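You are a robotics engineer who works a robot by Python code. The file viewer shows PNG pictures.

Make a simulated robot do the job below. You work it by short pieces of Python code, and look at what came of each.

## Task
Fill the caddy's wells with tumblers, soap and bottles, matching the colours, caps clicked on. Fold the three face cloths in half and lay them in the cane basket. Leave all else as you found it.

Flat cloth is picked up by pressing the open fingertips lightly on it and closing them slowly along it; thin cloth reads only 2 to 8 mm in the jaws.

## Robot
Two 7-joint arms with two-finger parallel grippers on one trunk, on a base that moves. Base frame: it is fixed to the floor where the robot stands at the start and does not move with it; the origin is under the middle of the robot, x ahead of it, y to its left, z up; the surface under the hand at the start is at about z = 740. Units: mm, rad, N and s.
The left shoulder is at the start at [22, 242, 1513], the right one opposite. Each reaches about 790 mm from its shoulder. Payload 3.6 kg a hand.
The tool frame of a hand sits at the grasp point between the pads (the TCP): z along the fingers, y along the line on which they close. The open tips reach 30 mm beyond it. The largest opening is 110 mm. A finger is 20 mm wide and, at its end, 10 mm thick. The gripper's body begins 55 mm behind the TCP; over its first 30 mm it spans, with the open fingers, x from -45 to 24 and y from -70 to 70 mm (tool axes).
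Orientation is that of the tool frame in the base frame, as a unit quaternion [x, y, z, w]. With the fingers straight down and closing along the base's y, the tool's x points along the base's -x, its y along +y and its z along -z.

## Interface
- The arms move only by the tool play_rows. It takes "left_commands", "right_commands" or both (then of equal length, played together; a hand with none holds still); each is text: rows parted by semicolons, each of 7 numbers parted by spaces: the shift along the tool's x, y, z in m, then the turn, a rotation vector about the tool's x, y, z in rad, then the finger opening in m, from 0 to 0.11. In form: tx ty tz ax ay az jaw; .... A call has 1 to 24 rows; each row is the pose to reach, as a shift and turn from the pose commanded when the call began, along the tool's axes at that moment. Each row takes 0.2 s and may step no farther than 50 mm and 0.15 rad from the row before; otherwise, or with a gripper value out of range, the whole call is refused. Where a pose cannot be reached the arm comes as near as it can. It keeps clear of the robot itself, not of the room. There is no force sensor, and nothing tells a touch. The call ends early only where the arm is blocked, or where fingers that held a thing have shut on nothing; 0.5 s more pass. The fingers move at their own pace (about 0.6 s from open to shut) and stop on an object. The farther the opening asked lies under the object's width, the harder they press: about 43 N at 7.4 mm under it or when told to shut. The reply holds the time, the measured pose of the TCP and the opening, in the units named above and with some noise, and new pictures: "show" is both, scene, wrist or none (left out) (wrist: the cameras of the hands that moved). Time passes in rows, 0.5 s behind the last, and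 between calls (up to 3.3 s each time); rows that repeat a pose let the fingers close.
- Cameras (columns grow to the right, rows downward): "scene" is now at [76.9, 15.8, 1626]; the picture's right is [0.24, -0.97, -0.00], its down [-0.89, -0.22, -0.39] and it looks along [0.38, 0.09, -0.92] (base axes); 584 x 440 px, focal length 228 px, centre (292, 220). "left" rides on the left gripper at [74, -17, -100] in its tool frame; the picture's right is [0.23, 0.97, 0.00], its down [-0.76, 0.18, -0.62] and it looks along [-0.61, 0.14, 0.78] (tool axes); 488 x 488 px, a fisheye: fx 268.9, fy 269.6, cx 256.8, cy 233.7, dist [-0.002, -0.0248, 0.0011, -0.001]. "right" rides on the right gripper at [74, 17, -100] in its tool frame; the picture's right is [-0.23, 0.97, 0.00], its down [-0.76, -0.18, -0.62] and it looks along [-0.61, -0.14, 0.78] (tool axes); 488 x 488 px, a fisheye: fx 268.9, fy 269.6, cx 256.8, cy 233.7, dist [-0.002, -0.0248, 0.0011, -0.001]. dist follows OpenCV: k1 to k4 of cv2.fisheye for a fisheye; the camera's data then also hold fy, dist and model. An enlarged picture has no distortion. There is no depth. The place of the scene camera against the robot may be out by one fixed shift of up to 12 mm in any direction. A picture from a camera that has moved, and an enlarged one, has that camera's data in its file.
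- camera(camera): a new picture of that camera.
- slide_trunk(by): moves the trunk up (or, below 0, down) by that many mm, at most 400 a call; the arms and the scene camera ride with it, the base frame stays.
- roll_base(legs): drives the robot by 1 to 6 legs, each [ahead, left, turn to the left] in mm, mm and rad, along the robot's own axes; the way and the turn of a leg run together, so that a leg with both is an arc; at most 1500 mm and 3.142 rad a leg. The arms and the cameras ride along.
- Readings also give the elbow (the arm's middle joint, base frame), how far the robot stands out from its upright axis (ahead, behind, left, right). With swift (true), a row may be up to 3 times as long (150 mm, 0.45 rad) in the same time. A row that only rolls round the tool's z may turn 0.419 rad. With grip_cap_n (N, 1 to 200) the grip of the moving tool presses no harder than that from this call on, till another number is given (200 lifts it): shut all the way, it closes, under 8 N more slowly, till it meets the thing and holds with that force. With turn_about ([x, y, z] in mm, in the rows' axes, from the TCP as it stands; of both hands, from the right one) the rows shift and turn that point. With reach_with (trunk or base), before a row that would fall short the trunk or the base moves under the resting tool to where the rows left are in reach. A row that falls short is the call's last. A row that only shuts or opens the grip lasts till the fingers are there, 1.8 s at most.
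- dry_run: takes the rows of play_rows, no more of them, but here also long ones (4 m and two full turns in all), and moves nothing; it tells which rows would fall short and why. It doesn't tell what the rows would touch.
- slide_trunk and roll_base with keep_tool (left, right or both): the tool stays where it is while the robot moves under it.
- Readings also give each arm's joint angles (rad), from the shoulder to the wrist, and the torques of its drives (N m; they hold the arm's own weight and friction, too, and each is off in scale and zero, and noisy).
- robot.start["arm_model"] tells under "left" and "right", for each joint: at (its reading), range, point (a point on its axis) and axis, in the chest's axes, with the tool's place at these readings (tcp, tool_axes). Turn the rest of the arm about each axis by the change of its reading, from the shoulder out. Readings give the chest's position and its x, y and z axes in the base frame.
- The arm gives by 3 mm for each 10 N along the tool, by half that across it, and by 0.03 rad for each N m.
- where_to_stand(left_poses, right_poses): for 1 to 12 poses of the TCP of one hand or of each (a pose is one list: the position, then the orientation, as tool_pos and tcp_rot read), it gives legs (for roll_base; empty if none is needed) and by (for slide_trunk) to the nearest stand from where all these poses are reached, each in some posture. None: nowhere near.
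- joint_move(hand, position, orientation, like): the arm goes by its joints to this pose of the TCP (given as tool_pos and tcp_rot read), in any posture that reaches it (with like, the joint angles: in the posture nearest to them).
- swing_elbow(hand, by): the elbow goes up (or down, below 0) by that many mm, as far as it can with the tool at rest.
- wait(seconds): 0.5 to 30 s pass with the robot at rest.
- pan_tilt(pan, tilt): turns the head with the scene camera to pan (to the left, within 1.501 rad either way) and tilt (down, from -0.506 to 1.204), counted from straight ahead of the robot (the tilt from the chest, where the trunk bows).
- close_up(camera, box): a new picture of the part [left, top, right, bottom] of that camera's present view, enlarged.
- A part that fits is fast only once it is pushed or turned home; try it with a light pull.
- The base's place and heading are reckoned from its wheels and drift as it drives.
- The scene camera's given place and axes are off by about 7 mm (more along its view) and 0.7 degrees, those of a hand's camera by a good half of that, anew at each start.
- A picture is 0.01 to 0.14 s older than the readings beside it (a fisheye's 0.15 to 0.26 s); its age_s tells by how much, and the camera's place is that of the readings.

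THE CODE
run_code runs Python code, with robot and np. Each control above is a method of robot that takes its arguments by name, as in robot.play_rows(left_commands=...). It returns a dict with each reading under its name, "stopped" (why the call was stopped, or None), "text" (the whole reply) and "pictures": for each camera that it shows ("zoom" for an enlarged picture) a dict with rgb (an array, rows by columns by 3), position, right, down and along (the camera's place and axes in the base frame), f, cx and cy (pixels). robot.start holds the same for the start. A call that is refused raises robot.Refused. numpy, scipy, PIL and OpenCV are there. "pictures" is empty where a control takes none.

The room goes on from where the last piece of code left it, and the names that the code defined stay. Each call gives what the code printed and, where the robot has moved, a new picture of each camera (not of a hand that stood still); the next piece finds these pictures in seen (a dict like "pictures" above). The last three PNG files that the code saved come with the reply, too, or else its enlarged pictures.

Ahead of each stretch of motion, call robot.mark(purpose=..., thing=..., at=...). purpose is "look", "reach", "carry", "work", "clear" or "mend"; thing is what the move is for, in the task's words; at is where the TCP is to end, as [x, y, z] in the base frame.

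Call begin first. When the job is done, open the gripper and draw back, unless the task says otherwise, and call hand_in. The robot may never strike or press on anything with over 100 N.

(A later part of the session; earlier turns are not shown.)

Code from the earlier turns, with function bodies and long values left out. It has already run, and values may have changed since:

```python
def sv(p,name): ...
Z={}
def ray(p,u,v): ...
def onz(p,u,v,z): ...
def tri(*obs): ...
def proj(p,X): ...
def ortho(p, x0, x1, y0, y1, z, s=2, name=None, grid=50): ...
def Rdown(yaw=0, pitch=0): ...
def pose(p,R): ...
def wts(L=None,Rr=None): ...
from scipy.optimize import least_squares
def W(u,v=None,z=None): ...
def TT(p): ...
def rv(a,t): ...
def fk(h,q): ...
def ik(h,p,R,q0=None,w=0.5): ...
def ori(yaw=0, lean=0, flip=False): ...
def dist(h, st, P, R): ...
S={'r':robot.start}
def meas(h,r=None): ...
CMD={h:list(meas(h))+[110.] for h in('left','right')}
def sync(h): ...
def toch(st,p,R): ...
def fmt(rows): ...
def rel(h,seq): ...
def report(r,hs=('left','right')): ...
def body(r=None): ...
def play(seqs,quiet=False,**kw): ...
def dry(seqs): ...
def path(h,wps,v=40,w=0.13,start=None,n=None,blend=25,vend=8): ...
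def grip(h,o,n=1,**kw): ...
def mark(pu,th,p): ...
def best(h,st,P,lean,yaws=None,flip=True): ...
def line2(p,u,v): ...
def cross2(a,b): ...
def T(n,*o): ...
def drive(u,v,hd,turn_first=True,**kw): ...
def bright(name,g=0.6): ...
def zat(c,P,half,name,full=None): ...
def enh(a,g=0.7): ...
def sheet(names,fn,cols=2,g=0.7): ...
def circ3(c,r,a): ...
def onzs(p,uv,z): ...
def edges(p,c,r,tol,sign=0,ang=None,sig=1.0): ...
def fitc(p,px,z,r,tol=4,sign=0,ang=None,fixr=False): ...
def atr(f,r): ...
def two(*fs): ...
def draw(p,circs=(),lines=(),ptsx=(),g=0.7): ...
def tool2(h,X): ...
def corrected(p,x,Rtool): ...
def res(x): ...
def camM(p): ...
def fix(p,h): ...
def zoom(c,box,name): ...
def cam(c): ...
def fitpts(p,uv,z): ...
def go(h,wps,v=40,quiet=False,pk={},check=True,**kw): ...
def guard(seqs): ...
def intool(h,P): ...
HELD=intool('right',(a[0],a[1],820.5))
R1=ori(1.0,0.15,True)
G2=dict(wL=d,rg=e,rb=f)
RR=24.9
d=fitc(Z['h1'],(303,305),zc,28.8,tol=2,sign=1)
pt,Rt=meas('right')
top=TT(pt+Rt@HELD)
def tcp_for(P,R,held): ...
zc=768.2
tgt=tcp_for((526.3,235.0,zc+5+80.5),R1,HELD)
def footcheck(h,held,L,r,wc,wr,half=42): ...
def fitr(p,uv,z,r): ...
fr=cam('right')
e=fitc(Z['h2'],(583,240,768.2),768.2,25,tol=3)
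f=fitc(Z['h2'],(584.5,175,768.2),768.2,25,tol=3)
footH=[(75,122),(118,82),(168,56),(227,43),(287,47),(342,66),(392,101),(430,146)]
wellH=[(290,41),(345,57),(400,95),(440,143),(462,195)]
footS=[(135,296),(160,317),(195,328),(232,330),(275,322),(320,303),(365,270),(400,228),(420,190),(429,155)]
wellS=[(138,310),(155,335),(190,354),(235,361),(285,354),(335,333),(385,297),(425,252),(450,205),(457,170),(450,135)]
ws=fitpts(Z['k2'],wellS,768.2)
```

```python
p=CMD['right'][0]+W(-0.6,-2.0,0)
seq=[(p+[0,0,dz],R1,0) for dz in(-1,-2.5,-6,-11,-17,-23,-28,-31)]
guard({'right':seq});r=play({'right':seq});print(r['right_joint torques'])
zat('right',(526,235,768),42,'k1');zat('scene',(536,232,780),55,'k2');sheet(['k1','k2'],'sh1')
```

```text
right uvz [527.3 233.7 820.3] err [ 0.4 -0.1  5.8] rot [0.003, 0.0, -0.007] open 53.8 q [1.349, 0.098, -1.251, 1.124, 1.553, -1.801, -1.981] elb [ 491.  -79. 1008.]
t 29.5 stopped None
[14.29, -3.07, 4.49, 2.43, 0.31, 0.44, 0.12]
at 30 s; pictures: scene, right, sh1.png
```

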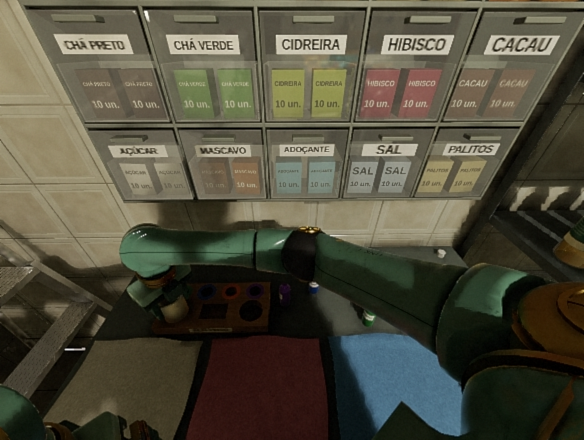

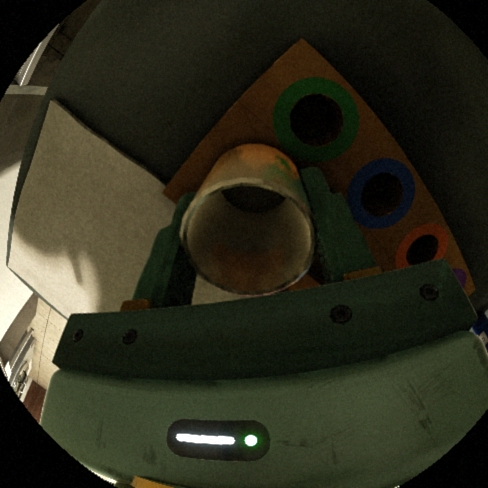

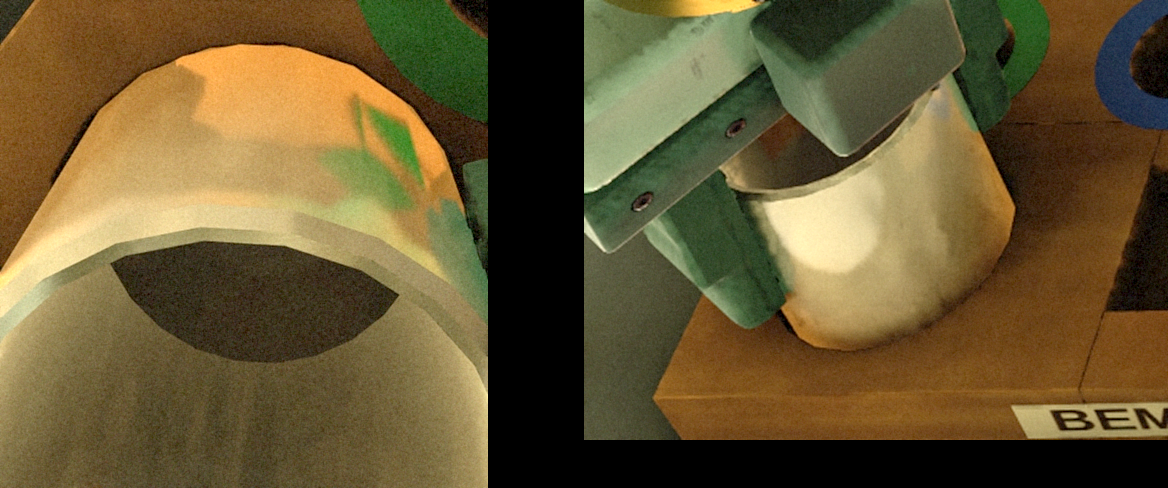

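```python
p=meas('right')[0];p[:2]=CMD['right'][0][:2]
mark('clear','tumbler',p+[0,0,55])
play({'right':[(p+[0,0,-1],R1,72),(p,R1,76),(p,R1,78)]},quiet=True)
R2=ori(0.45,0.35,True)
seq=path('right',[(p+[0,0,60],R1,80,30),(W(545,30,888),ori(.8,.2,True),80),(W(570,-150,885),ori(.55,.3,True),80),(W(586,-249,868),R2,80)],v=48)
guard({'right':seq});mark('reach','tumbler',W(598,-245,812));play({'right':seq})
fr=cam('right');zat('right',(598,-245,805),45,'g1',fr);zat('right',(650,-380,765),60,'g2',fr)
sheet(['g1','g2'],'sh1');print(TT(fr['position']))
```

```text
right uvz [ 584.2 -249.3  868.8] err [-1.8 -0.3  0.8] rot [-0.0, -0.001, -0.001] open 78.5 q [0.981, 1.833, -1.232, 2.372, 1.353, -1.07, -1.876] elb [ 419. -516. 1174.]
t 33.6 stopped None
[ 623.54 -251.96  978.88]
at 34 s; pictures: scene, right, sh1.png
```

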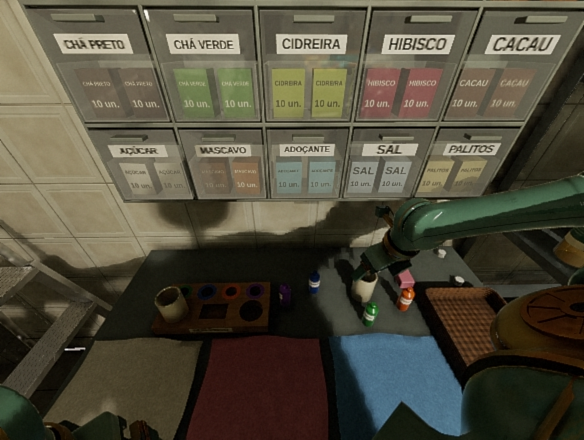

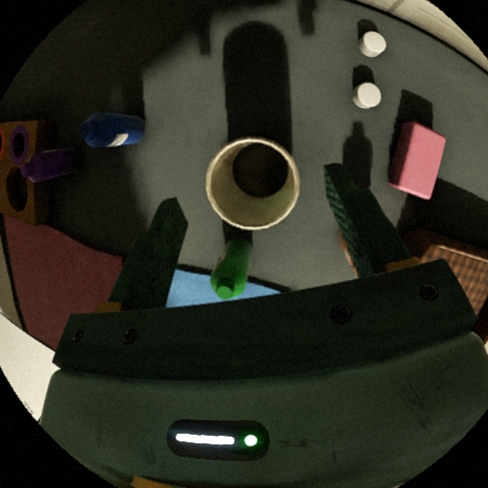

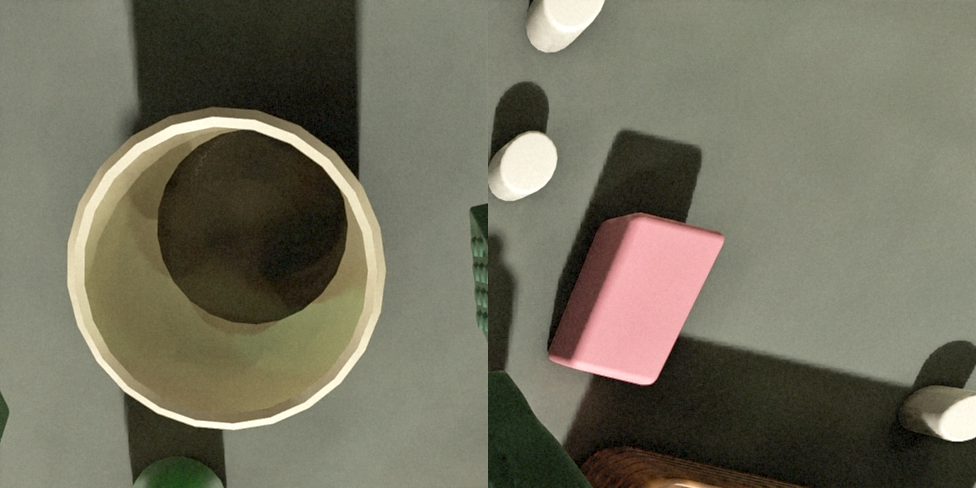

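```python
Z['soapA']=Z['g2'];zat('right',(715,-330,750),45,'capsA',fr)
O=[(68,265),(385,267),(230,429),(220,107),(113,155),(338,152),(340,380),(112,378)]
a=fitpts(Z['g1'],O,820.5);print(a)
c=a[:2]
mark('reach','tumbler',W(c[0],c[1],812))
go('right',[(W(c[0]-1,c[1],845),R2,80),(W(c[0]+1,c[1],812),R2,76,20)],v=25,pk=dict(blend=10),quiet=True)
grip('right',0)
zat('right',(c[0],c[1],800),48,'g6');sheet(['g6'],'sh1',1)
```

```text
[ 596.89 -243.07   28.35]
right uvz [ 596.3 -243.8  812.8] err [-1.6 -0.7  0.8] rot [-0.002, 0.005, -0.003] open 55.1 q [0.911, 1.695, -1.304, 2.25, 1.173, -0.998, -1.826] elb [ 446. -502. 1141.]
t 36.5 stopped None
at 37 s; pictures: scene, right, sh1.png
```

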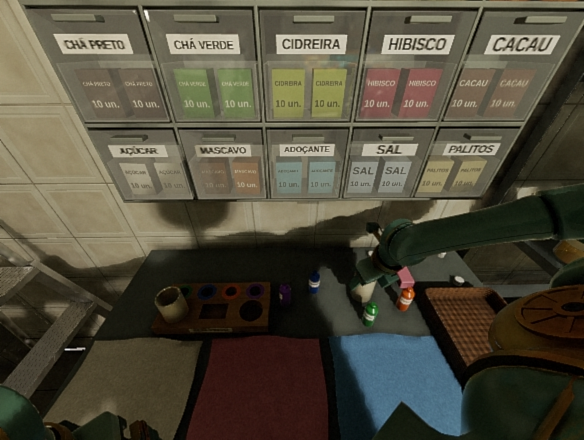

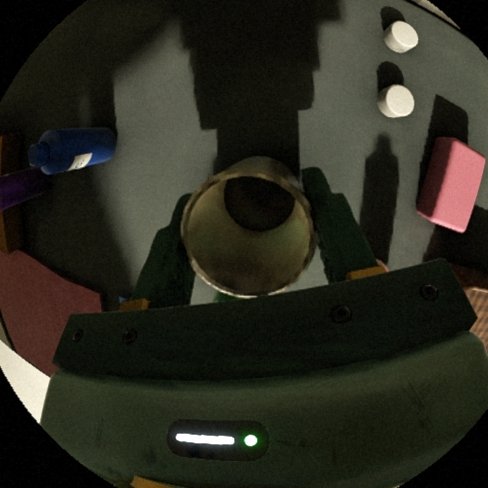

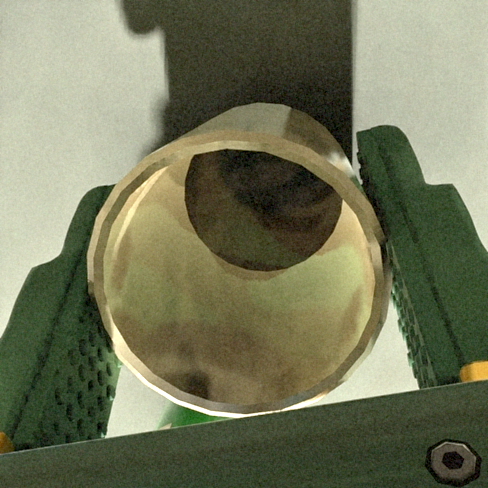

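```python
fr=cam('right');zat('right',(650,-380,760),55,'soapB',fr);zat('right',(715,-330,750),45,'capsB',fr)
O6=[(87,265),(391,272),(236,417),(233,130),(132,167),(345,175),(345,372),(130,370)]
a=fitpts(Z['g6'],O6,820.5);print(a);HELD=intool('right',(a[0],a[1],820.5));print(HELD)
foot=fitr(Z['g6'],[(222,112),(240,105),(262,102),(290,106),(312,118),(335,140)],740,28);print(foot)
FOOT=intool('right',(*foot[0],740));print('foot in tool',FOOT)
print('purple',TT(onz(Z['e1'],209,270,820)),'blue',TT(onz(Z['e2'],169,372,820)))
R1=ori(0.9,0.35,True)
mark('carry','tumbler',W(529,44,820))
go('right',[(W(594,-240,866),None,0,25),(W(556,-135,868),ori(.6,.35,True),0),(W(512,-60,868),ori(.8,.35,True),0),(W(500,0,866),R1,0)],v=42,pk=dict(blend=15))
fr=cam('right');zat('right',(530,44,768),45,'h1',fr);zat('right',(585,75,768),65,'h2',fr);zat('right',(527,140,768),55,'h3',fr)
e=fitc(Z['h2'],(586,46,768.2),768.2,25,tol=4);f=fitc(Z['h2'],(585,110,768.2),768.2,25,tol=4);print(atr(e,RR),atr(f,RR))
zc=(atr(e,RR)[2]+atr(f,RR)[2])/2
d=fitc(Z['h1'],(atr(e,RR)[0]-56.3,atr(e,RR)[1]+3,zc),zc,29,tol=3,sign=1);print(d['c'],d['r'],d['n'])
G3=dict(wR=d,rp=e,ro=f)
sheet([draw(Z['h1'],[(d['c'],d['r'])]),draw(Z['h2'],[(e['c'],e['r']),(f['c'],f['r'])]),'h3'],'sh1',3)
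```

```text
[ 596.22 -242.95   28.44]
[ 2.88 -0.77 -7.15]
(array([ 596.99, -242.5 ]), 0.1)
foot in tool [-23.47  -0.84  68.92]
purple [570.38 -33.17 820.  ] blue [ 610.14 -111.24  820.  ]
right uvz [499.3   0.2 867.5] err [-0.7  0.2  1.5] rot [0.0, 0.004, -0.002] open 55.1 q [1.199, 0.923, -1.239, 2.32, 1.506, -1.838, -1.508] elb [ 543. -327. 1021.]
t 39.1 stopped None
[587.08  47.25 769.86] [585.96 111.9  770.2 ]
[530.65  50.34 770.03] 29.04926084846998 105
at 39 s; pictures: scene, right, sh1.png
```

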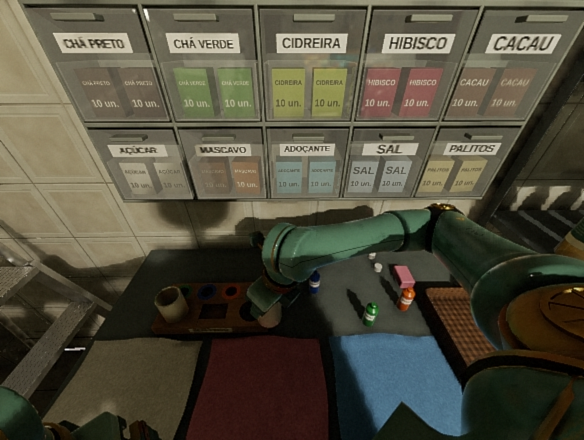

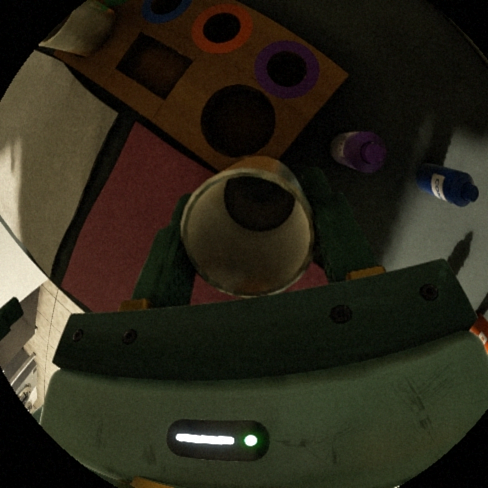

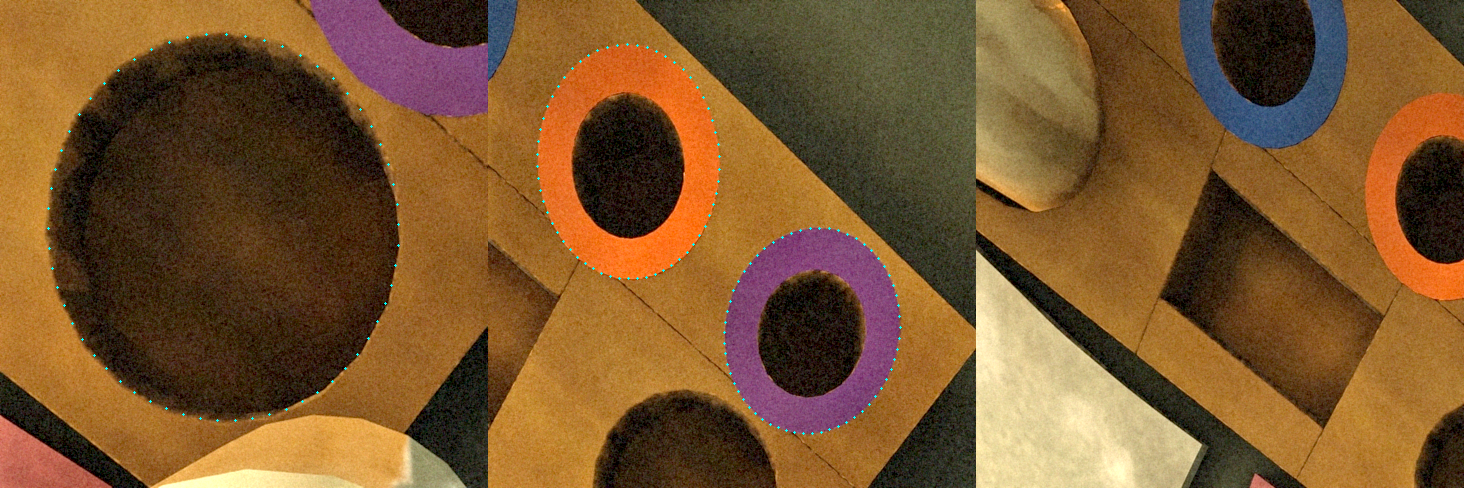

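```python
Z['swA']=Z['h3']
off=d['c']-atr(e,RR)
tgt=tcp_for(d['c']+[0,0,5],R1,FOOT)+W(.7,-.2,-1.2)
go('right',[(tgt+W(-6,-10,10),R1,0),(tgt,R1,0)],v=25)
fr=cam('right');zat('right',(585,75,768),65,'h2',fr)
e=fitc(Z['h2'],atr(e,RR),770,25,tol=3);f=fitc(Z['h2'],atr(f,RR),770,25,tol=3);print(atr(e,RR),atr(f,RR))
wc=atr(e,RR)+off;pt,Rt=meas('right');foot=TT(pt+Rt@FOOT);print('well',wc,'foot',foot)
zat('right',wc,42,'k1',fr);zat('scene',wc+[10,-3,0],42,'k2')
sheet([draw(Z['k1'],[(foot,28),(wc,29.1)]),'k2'],'sh1')
```

```text
right uvz [530.8  47.8 848. ] err [-0.3 -0.6  1.4] rot [0.001, 0.006, -0.001] open 55.1 q [1.203, 0.785, -1.237, 2.086, 1.457, -1.784, -1.632] elb [ 544. -287. 1005.]
t 40.3 stopped None
[587.02  47.18 769.61] [585.91 111.77 769.92]
well [530.59  50.27 769.78] foot [530.66  49.7  775.21]
at 40 s; pictures: scene, right, sh1.png
```

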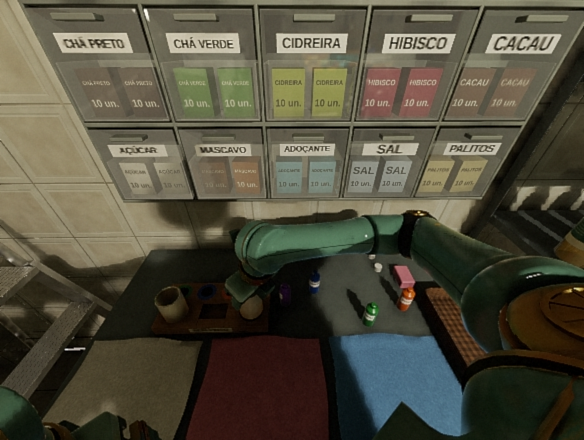

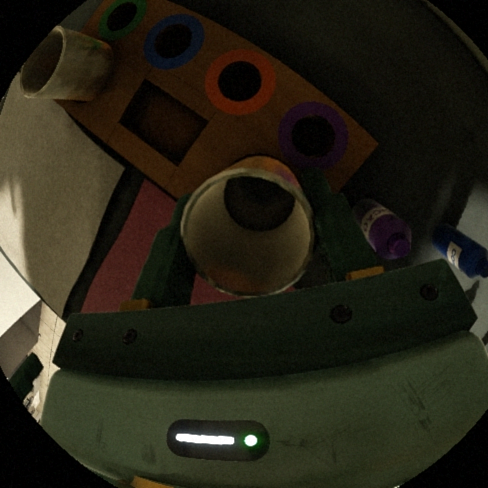

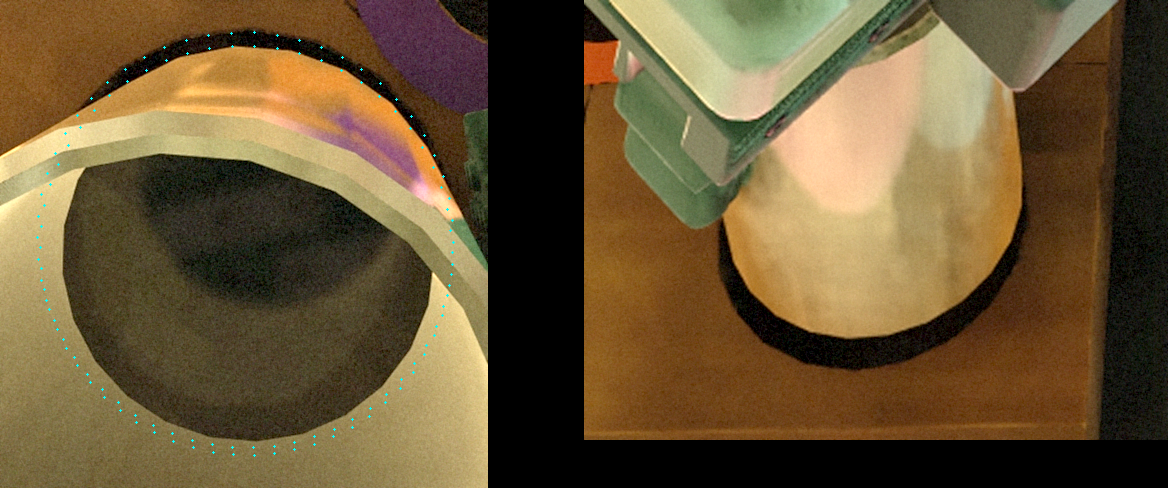

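```python
zat('right',(529,140,768),48,'swB')
p=CMD['right'][0]+W(0,0.5,0)
seq=[(p+[0,0,dz],R1,0) for dz in(-1.5,-5,-11,-17,-22,-25.5,-27)]
guard({'right':seq});r=play({'right':seq})
fs=cam('scene');zat('scene',(650,-375,760),50,'soapS',fs);zat('scene',(540,48,780),55,'k2',fs)
sheet(['soapA','soapB','soapS','swB','k2'],'sh1',3)
```

```text
right uvz [530.8  48.2 821.1] err [-0.3 -0.6  1.5] rot [0.0, 0.004, -0.002] open 55.1 q [1.145, 0.775, -1.25, 2.049, 1.368, -1.723, -1.674] elb [ 538. -288.  992.]
t 42.1 stopped None
at 42 s; pictures: scene, right, sh1.png
```

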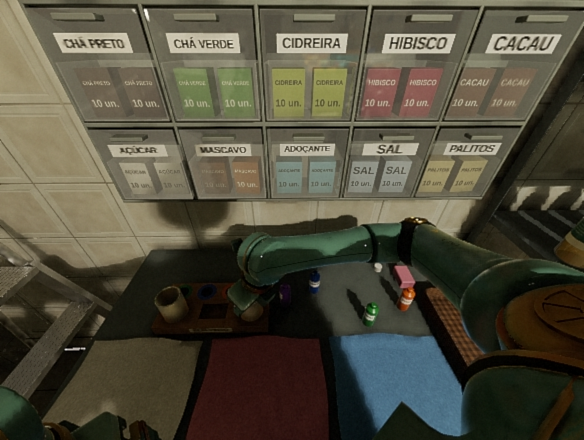

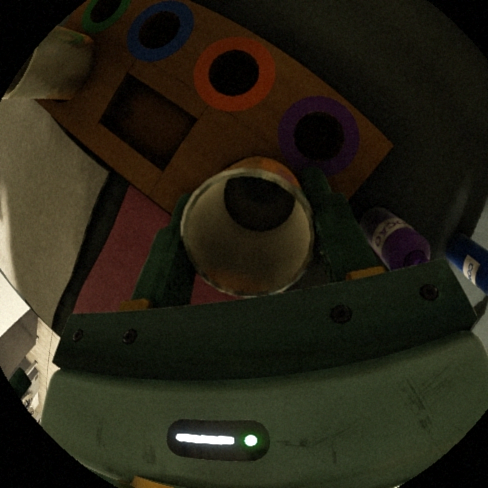

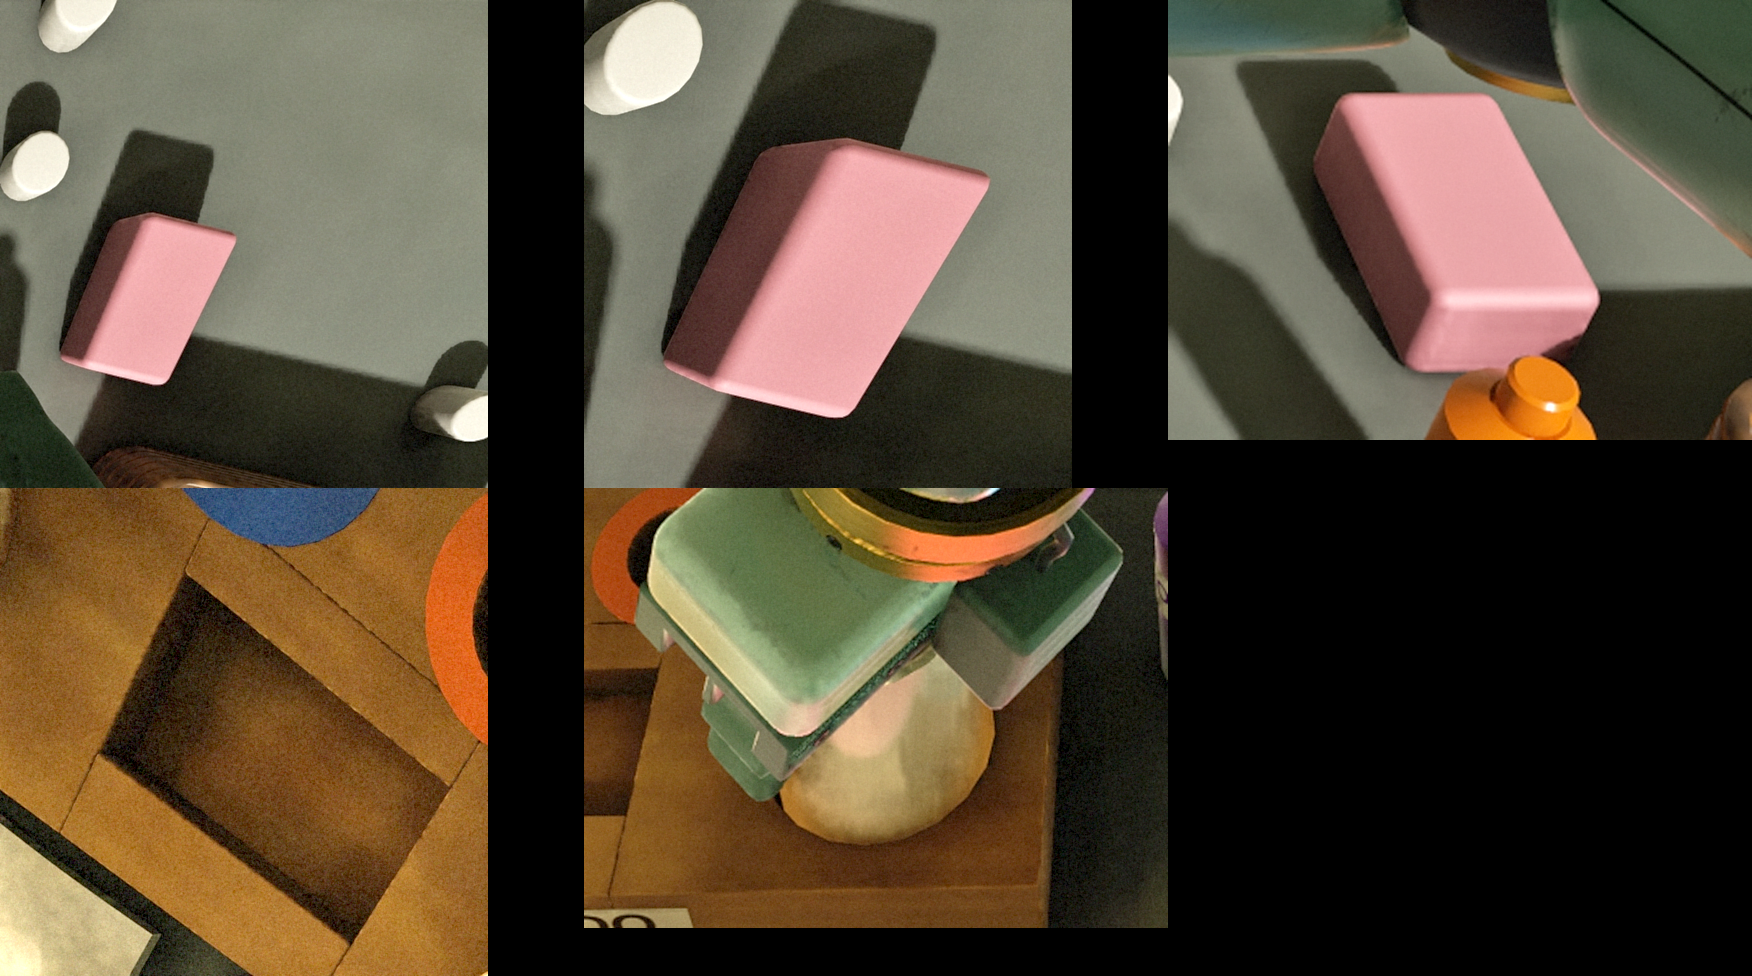

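```python
SW=onzs(Z['swB'],[(187,86),(450,298),(350,455),(101,266)],769.8);print(SW,SW.mean(0),[np.linalg.norm(SW[i]-SW[(i+1)%4]).round(1) for i in range(4)])
dv=(SW[0]-SW[1]+SW[3]-SW[2]);print('well yaw',np.arctan2(dv[1],dv[0]))
def boxpts(x,z0=740):
    u,v,a,L,Wd,H=x[:6];e1=np.array([np.cos(a),np.sin(a),0]);e2=np.array([-np.sin(a),np.cos(a),0])
    return lambda i,j,k: np.array([u,v,z0+H*k])+e1*i*L/2+e2*j*Wd/2
obsB=[((1,1,1),(262,135)),((1,-1,1),(410,175)),((-1,-1,1),(265,422)),((-1,1,1),(130,390)),((1,1,0),(176,153)),((-1,1,0),(77,366))]
obsS=[((1,1,1),(170,93)),((1,-1,1),(322,94)),((-1,-1,1),(436,300)),((-1,1,1),(272,300)),((1,1,0),(143,165)),((-1,1,0),(243,375))]
for n,ob in(('soapB',obsB),('soapS',obsS)):
    s=least_squares(lambda x:np.concatenate([proj(Z[n],W(boxpts(x)(*k)))[0]-uv for k,uv in ob]),[650,-380,0,60,38,25]);print(n,s.x,np.abs(s.fun).max())
    if n=='soapB': SOAP=s.x
print('orange',TT(onz(Z['d3'],427,251,820)),TT(onz(Z['d4'],285,462,820)),'green',TT(onz(Z['d3'],216,336,820)))
print('basket corner',onzs(Z['d3'],[(520,247),(487,315)],800),onzs(Z['d3'],[(487,315)],740))
sheet(['capsA','capsB'],'sh1')
```

```text
[[548.63 174.96 769.8 ]
 [550.05 111.   769.8 ]
 [509.39 110.32 769.8 ]
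 [508.02 174.14 769.8 ]] [529.03 142.61 769.8 ] [np.float64(64.0), np.float64(40.7), np.float64(63.8), np.float64(40.6)]
well yaw 1.5926723167746055
soapB [ 647.78 -377.27    0.01   60.25   34.81   26.09] 3.773042707127445
soapS [ 653.05 -376.08    0.01   59.28   35.67   25.23] 2.4739519929621565
orange [ 561.32 -336.96  820.  ] [ 559.85 -333.95  820.  ] green [ 522.37 -237.48  820.  ]
basket corner [[ 577.56 -390.69  800.  ]
 [ 544.2  -361.1   800.  ]] [[ 583.54 -399.4   740.  ]]
at 42 s; pictures: sh1.png
```

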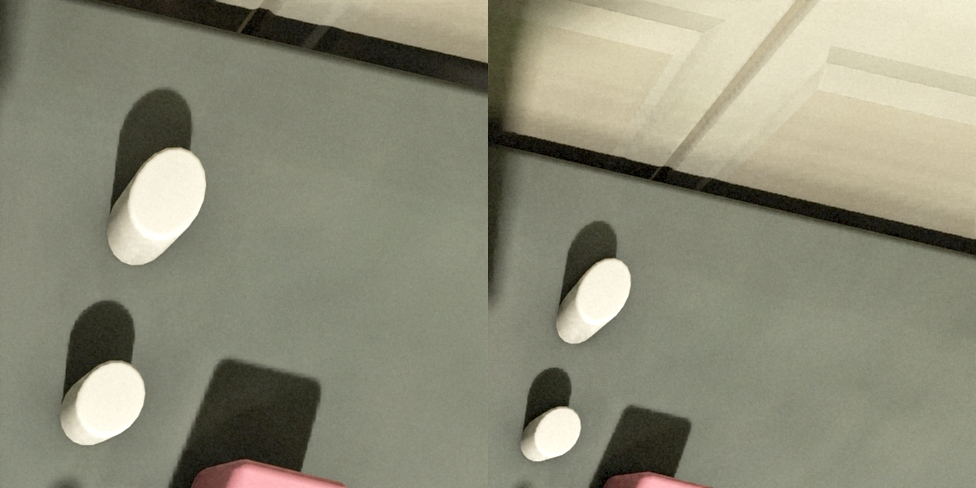

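```python
p=CMD['right'][0].copy()
mark('clear','tumbler',p+[0,0,55])
play({'right':[(p,R1,72),(p,R1,76)]},quiet=True)
R2=ori(0.01,0.35,True)
seq=path('right',[(p+[0,0,58],R1,76,30),(W(570,-90,882),ori(.6,.35,True),70),(W(592,-270,875),ori(.25,.35,True),62),(W(626,-377,832),R2,60)],v=48)
guard({'right':seq});mark('reach','soap',W(636,-377,783));play({'right':seq})
fr=cam('right');zat('right',(648,-377,755),42,'g1',fr);print(TT(fr['position']))
B=boxpts([648,-377,.01,61,37,26])
def boxlines(B): return [(B(i,j,k),B(*q)) for (i,j,k),q in [((1,1,1),(1,-1,1)),((1,-1,1),(-1,-1,1)),((-1,-1,1),(-1,1,1)),((-1,1,1),(1,1,1))]]
zat('right',(640,-570,750),70,'capsC',fr)
sheet([draw(Z['g1'],lines=boxlines(B)),'capsC'],'sh1')
```

```text
right uvz [ 624.  -377.   832.1] err [-2.   0.   0.1] rot [0.002, 0.002, 0.001] open 60.4 q [1.0, 1.958, -1.461, 2.115, 1.295, -0.813, -1.808] elb [ 389. -527. 1192.]
t 46.4 stopped None
[ 659.03 -396.21  942.18]
at 46 s; pictures: scene, right, sh1.png
```

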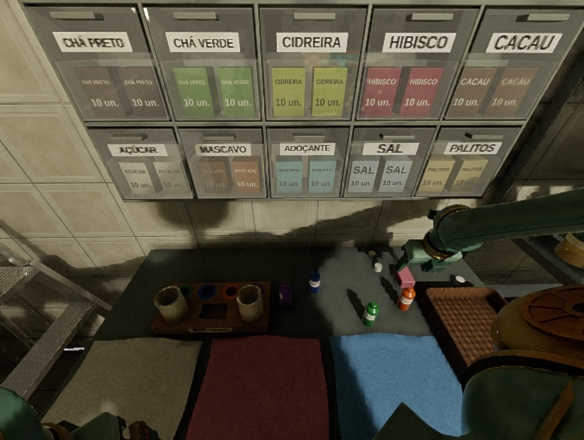

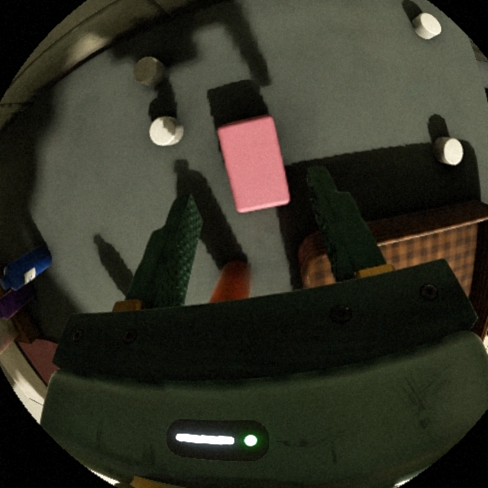

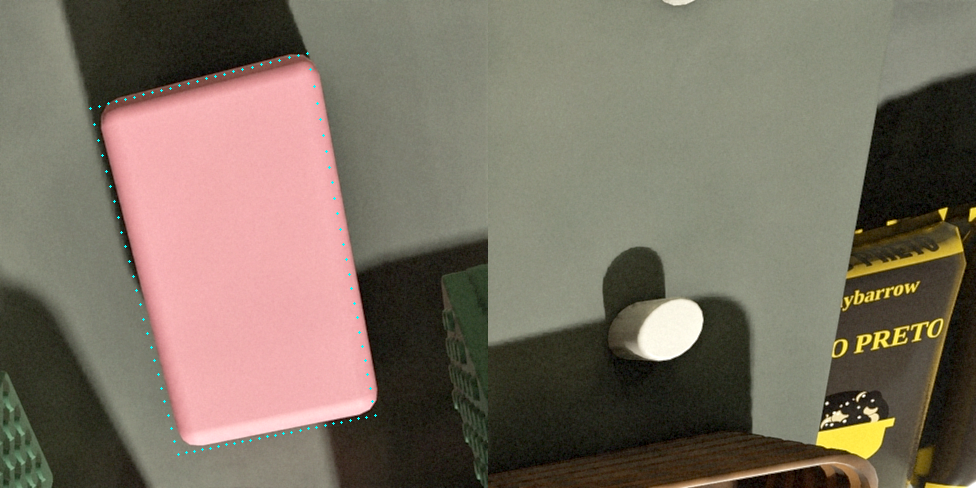

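```python
for n,P in (('A',(688,-322,750)),('B',(737,-322,750)),('C',(632,-560,750)),('D',(745,-560,750))): zat('right',P,28,'cap'+n+'0',fr)
zat('right',(595,-480,785),110,'bask0',fr)
def tipp(P,R): return W(P)-30*R[:,2]
tg=tipp((648.7+1.5,-378.1,755),R2)
mark('reach','soap',tg)
go('right',[(tg+W(-3,0,22),R2,58),(tg,R2,56,15)],v=20,pk=dict(blend=8),quiet=True)
grip('right',0)
zat('right',(648,-377,755),42,'g6')
sheet([draw(Z['g6'],lines=boxlines(boxpts([648.7,-378.1,.01,60,36,24]))),'capA0','capB0','capC0','capD0','bask0'],'sh1',3)
```

```text
right uvz [ 638.  -378.2  783.6] err [-1.9 -0.   0.4] rot [0.002, 0.002, -0.009] open 37.3 q [0.967, 1.826, -1.529, 1.988, 1.162, -0.735, -1.742] elb [ 418. -518. 1163.]
t 49.5 stopped None
at 50 s; pictures: scene, right, sh1.png
```

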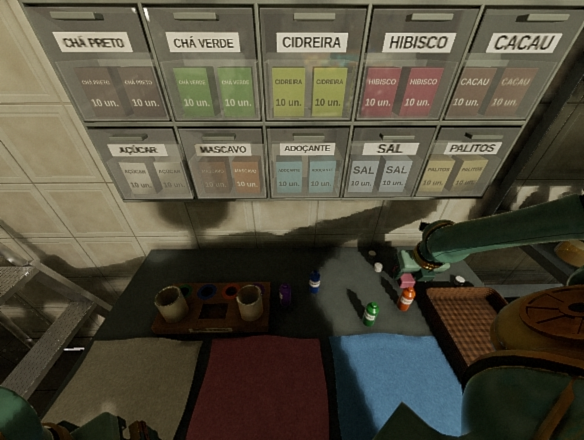

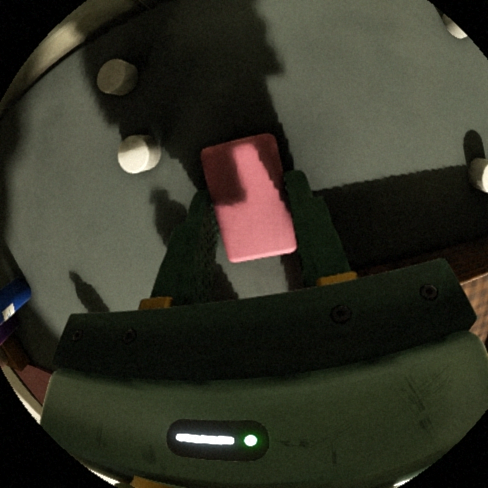

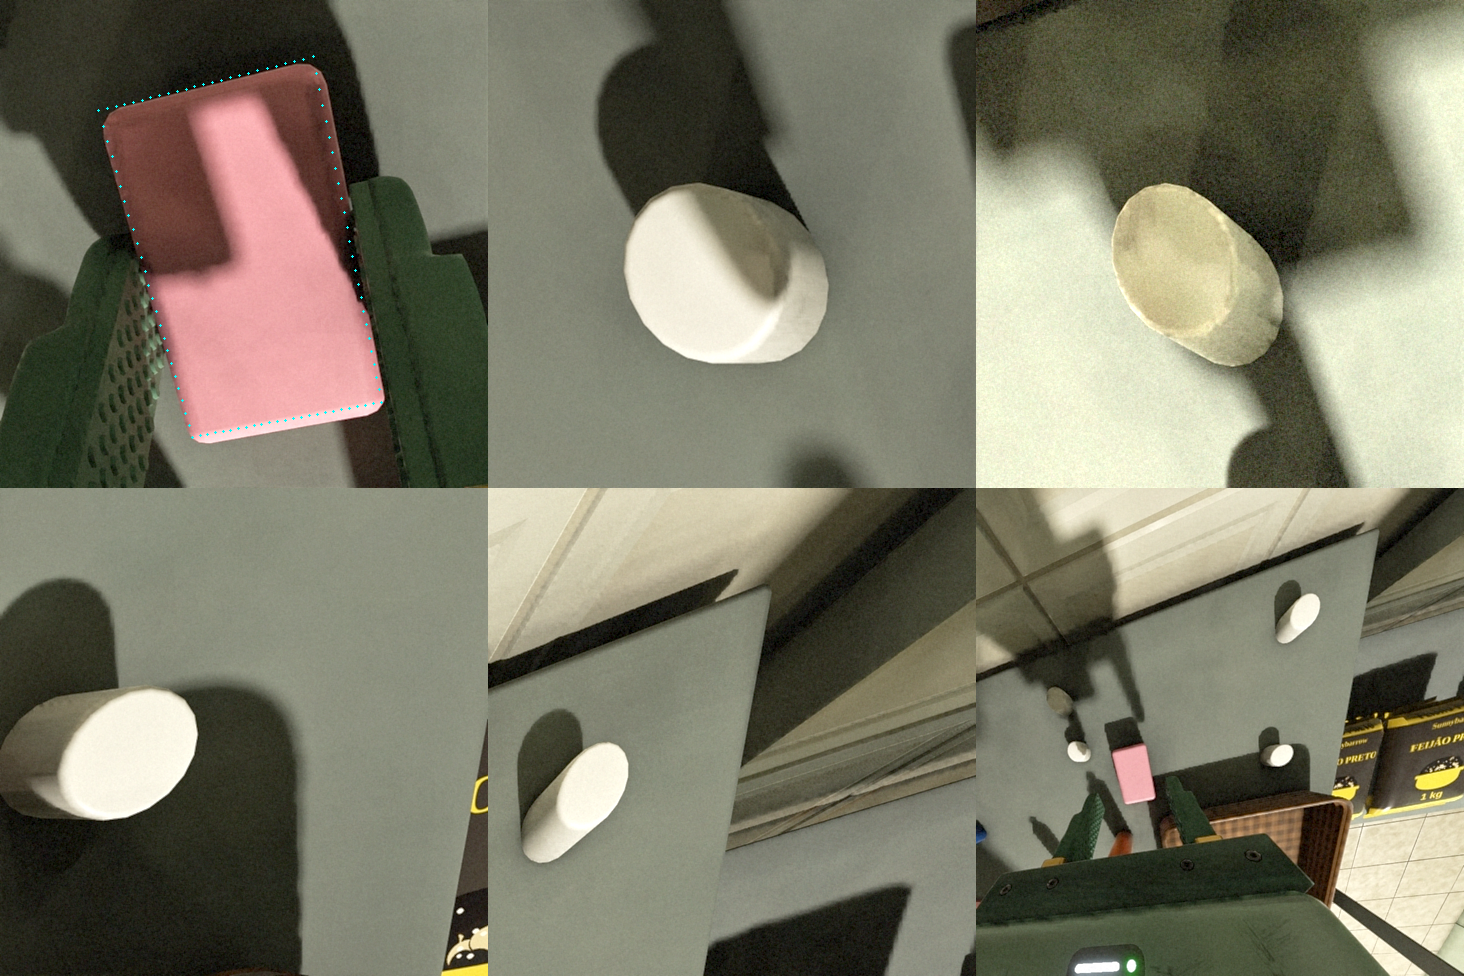

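```python
fr=cam('right')
for n,P in (('A',(688,-322,750)),('B',(737,-322,750))): zat('right',P,20,'cap'+n+'1',fr)
Q=onzs(Z['g6'],[(120,107),(300,64),(205,443),(372,414),(104,128),(186,428),(327,85),(384,398)],763);print(Q)
cu=Q[:4,0].mean();cv=Q[4:,1].mean();dd=(Q[4]-Q[5]+Q[6]-Q[7]);sy=np.arctan2(dd[1],dd[0]);print(cu,cv,sy,'L',Q[:2,0].mean()-Q[2:4,0].mean(),'W',Q[4:6,1].mean()-Q[6:,1].mean())
STOP=intool('right',(cu,cv,763));FOOT=intool('right',(cu,cv,740));print(FOOT)
pt,Rt=meas('right');SDIR=Rt.T@W(np.cos(sy),np.sin(sy),0)
R1=ori(0.01+1.593-sy-0.009,0.35,True)
p=CMD['right'][0]
mark('carry','soap',W(529,133,800))
go('right',[(p+W(-3,0,35),None,0,25),(W(600,-300,868),ori(.25,.35,True),0),(W(572,-110,882),ori(.85,.35,True),0),(W(535,40,886),ori(1.4,.35,True),0),(W(520,88,884),R1,0,30)],v=45,pk=dict(blend=20))
fr=cam('right');zat('right',(529,142,768),45,'h1',fr);zat('right',(585,145,768),65,'h2',fr)
e=fitc(Z['h2'],(586,111.8,769.8),769.8,25,tol=4);f=fitc(Z['h2'],(585,176.5,769.8),769.8,25,tol=4);print(atr(e,RR),atr(f,RR))
sheet([draw(Z['h1'],lines=[(SW[i],SW[(i+1)%4]) for i in range(4)]),draw(Z['h2'],[(e['c'],e['r']),(f['c'],f['r'])])],'sh1')
```

```text
[[ 678.4  -363.14  763.  ]
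 [ 678.37 -393.52  763.  ]
 [ 616.47 -362.16  763.  ]
 [ 616.55 -394.21  763.  ]
 [ 675.79 -359.55  763.  ]
 [ 620.17 -359.34  763.  ]
 [ 674.34 -397.11  763.  ]
 [ 619.27 -396.9   763.  ]]
647.4455404484621 -378.2267595514192 -0.0038479526580706244 L 61.87511934541067 W 37.55518807607274
[-5.96  0.09 44.22]
right uvz [519.2  87.  885.3] err [-0.8 -1.   1.3] rot [0.005, 0.007, -0.001] open 37.3 q [1.288, 0.726, -1.173, 1.963, 1.712, -1.688, -2.449] elb [ 553. -263. 1019.]
t 53.9 stopped None
[585.44 111.1  768.78] [584.33 175.79 768.54]
at 54 s; pictures: scene, right, sh1.png
```

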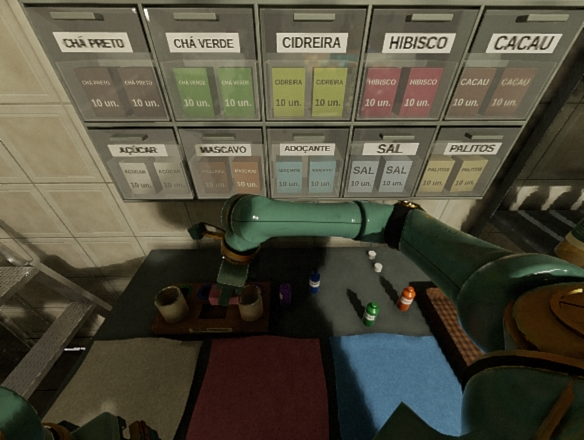

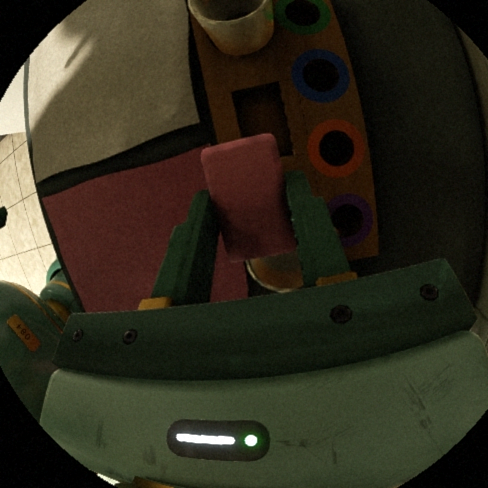

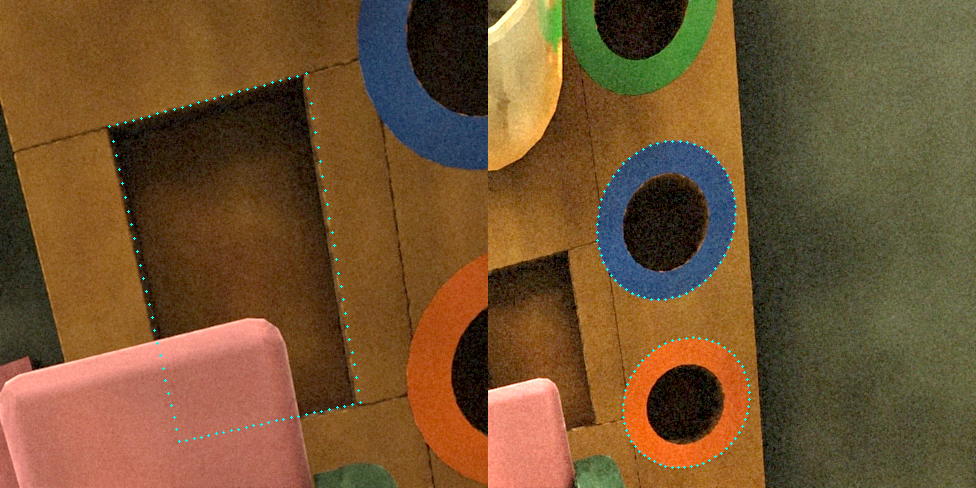

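```python
wc=np.array([528.6,141.95,768.7]);mid0=(atr(e,RR)+atr(f,RR))/2
tgt=tcp_for(wc+[0,0,4],R1,FOOT)+W(.7,.7,-1.2)
go('right',[(tgt+W(0,-2,55),R1,0),(tgt,R1,0,22)],v=28,pk=dict(blend=10))
fr=cam('right');zat('right',(585,145,768),60,'h2',fr)
e=fitc(Z['h2'],atr(e,RR),768.7,25,tol=3);f=fitc(Z['h2'],atr(f,RR),768.7,25,tol=3);print(atr(e,RR),atr(f,RR),e['n'],f['n'])
wc2=wc+(atr(e,RR)+atr(f,RR))/2-mid0;pt,Rt=meas('right');foot=TT(pt+Rt@FOOT);sd=TT(Rt@SDIR);print('well',wc2,'foot',foot,'yaw',np.arctan2(sd[1],sd[0]))
zat('right',wc2,45,'k1',fr);zat('scene',wc2+[10,-3,0],42,'k2')
S2=SW-SW.mean(0)+wc2
sheet([draw(Z['k1'],lines=[(S2[i],S2[(i+1)%4]) for i in range(4)]),'k2'],'sh1')
```

```text
right uvz [528.6 132.7 815.5] err [-0.9 -0.3  0.4] rot [0.002, 0.007, -0.0] open 37.3 q [1.187, 0.564, -1.197, 1.71, 1.527, -1.56, -2.602] elb [ 534. -222.  981.]
t 55.5 stopped None
[585.08 110.6  766.02] [583.84 175.26 765.93] 93 119
well [528.17 141.43 766.02] foot [528.1  142.37 771.94] yaw 1.5928105269689348
at 56 s; pictures: scene, right, sh1.png
```

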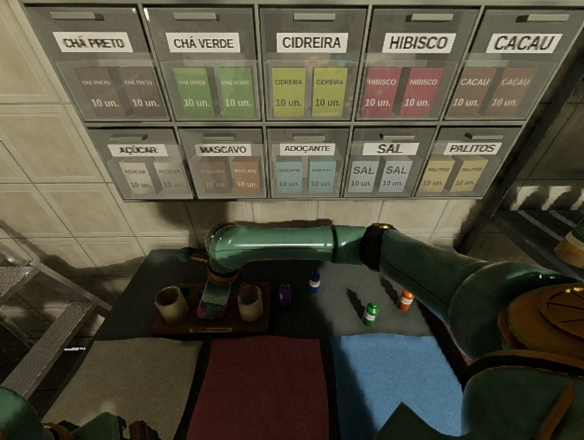

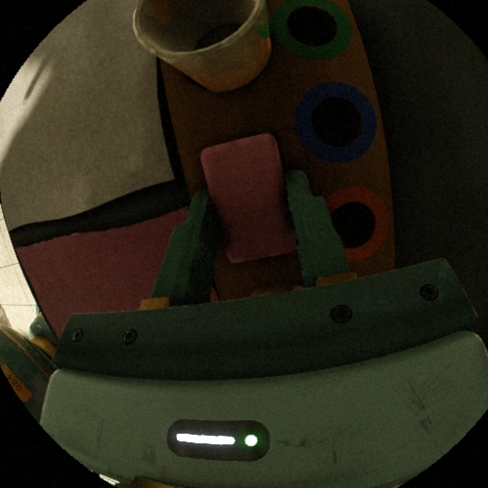

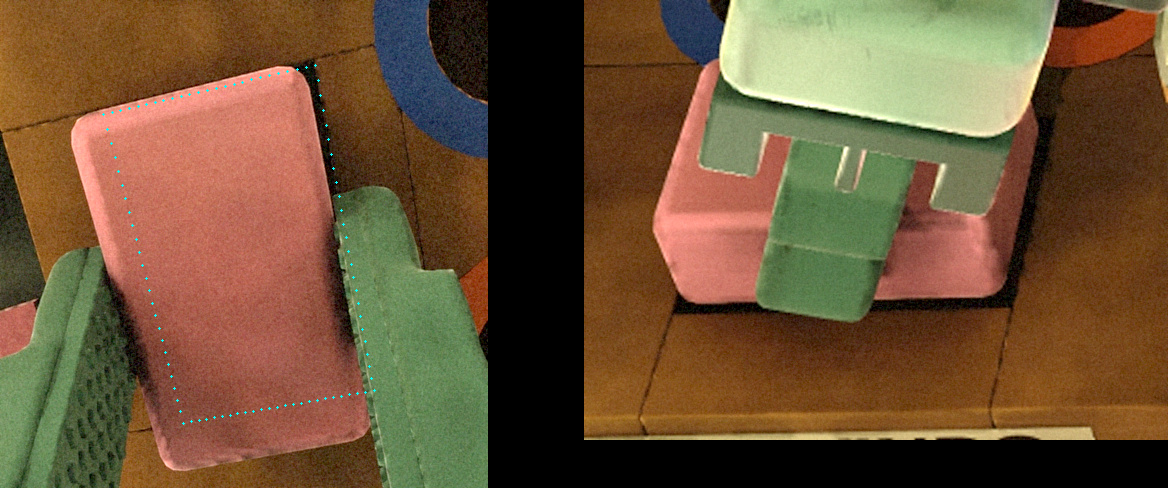

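```python
k=Z['k2']
wl=onzs(k,[(90,312),(428,308),(470,115)],766);print(wl)
for hh in(3,4.5,6):
    print(hh,'right',onzs(k,[(425,265),(448,150)],766+hh+1)[:,1],'left',onzs(k,[(72,215),(100,110)],766+hh+25)[:,1],'near',onzs(k,[(130,303),(380,298)],766+hh+1)[:,0])
k=Z['k1'];print('hand: well far edge',onzs(k,[(2,131),(70,117),(320,57),(370,45)],766)[:,1],'soap far',[onzs(k,[(95,112),(275,67)],766+hh+24)[:,1] for hh in(3,4.5,6)],'near',[onzs(k,[(190,469),(350,440)],766+hh+24)[:,1] for hh in(3,4.5,6)])
```

```text
[[519.47 172.05 766.  ]
 [519.92 107.95 766.  ]
 [561.   108.8  766.  ]]
3 right [109.28 110.27] left [169.47 171.21] near [518.96 519.71]
4.5 right [108.82 109.8 ] left [168.8  170.53] near [518.11 518.85]
6 right [108.35 109.33] left [168.13 169.85] near [517.26 518.  ]
hand: well far edge [173.93 173.84 174.97 175.18] soap far [array([172.62, 173.55]), array([172.55, 173.48]), array([172.49, 173.4 ])] near [array([110.04, 111.1 ]), array([110.68, 111.73]), array([111.33, 112.36])]
at 56 s; pictures: none, as the robot has not moved
```

```python
p=CMD['right'][0]+W(0.9,0.0,0)
seq=[(p+[0,0,dz],R1,0) for dz in(-0.5,-2.5,-6,-10,-13,-14)]
guard({'right':seq});r=play({'right':seq})
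fr=cam('right');zat('right',(585,145,768),60,'h2',fr)
f=fitc(Z['h2'],atr(f,RR),766,25,tol=3);print(atr(f,RR),f['n'])
zat('right',wc2,45,'k1',fr);zat('scene',wc2+[10,-3,0],42,'k2')
sheet(['k1','k2'],'sh1')
```

```text
right uvz [529.6 132.6 804.9] err [-0.8 -0.5  3.8] rot [0.007, 0.003, -0.001] open 37.3 q [1.164, 0.56, -1.197, 1.691, 1.497, -1.532, -2.63] elb [ 532. -223.  976.]
t 56.8 stopped None
[584.49 175.3  769.33] 120
at 57 s; pictures: scene, right, sh1.png
```

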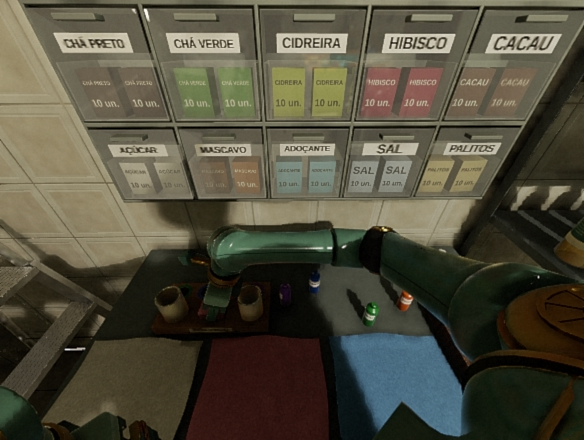

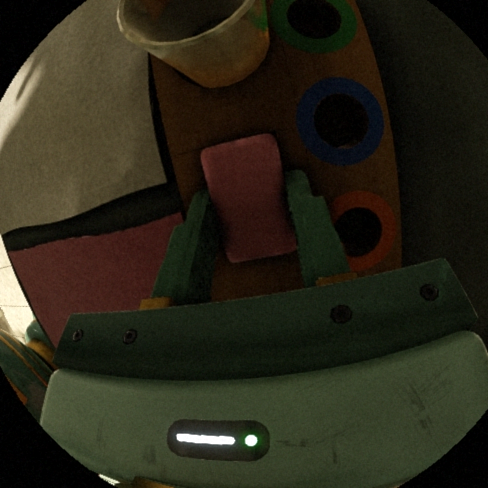

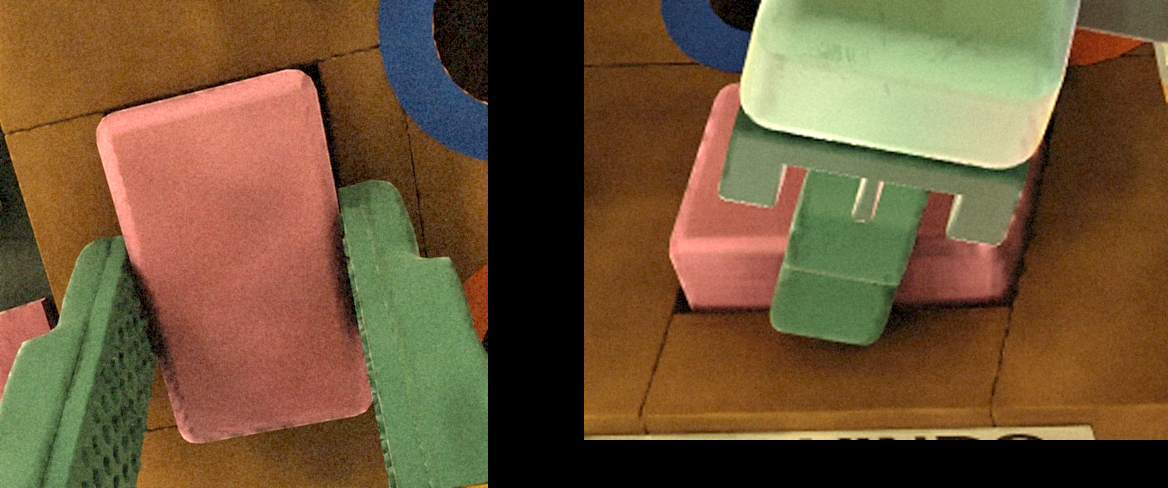

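```python
def now(show=True):
    r=robot.camera(camera='scene');
    if 'right_tool_pos' in r: S['r']=r
    if show: print([k for k in r.keys()])
    return r
r=now();report(S['r'],['right']);print(S['r']['right_joint torques'])
fr=cam('right');zat('right',(585,145,768),60,'h2',fr)
f=fitc(Z['h2'],atr(f,RR),769,25,tol=3);print(atr(f,RR),f['n'],TT(fr['position']))
zat('scene',wc2+[0,-3,5],30,'k2')
print('soap-well floor from earlier view')
k=Z['d5'];print(onzs(k,[(183,210),(158,326)],766))
sheet(['k2','swB','d5'],'sh1',3,g=.45)
```

```text
['stopped', 'text', 'taken', 'pictures']
right uvz [529.6 132.6 804.9] err [-0.8 -0.5  3.8] rot [0.007, 0.003, -0.001] open 37.3 q [1.164, 0.56, -1.197, 1.691, 1.497, -1.532, -2.63] elb [ 532. -223.  976.]
t 56.8 stopped None
[12.62, 1.01, 5.83, 2.45, 0.26, -0.01, 0.17]
[584.54 175.3  769.25] 120 [548.04 166.62 915.18]
soap-well floor from earlier view
[[559.77 108.76 766.  ]
 [519.85 107.86 766.  ]]
at 57 s; pictures: sh1.png
```

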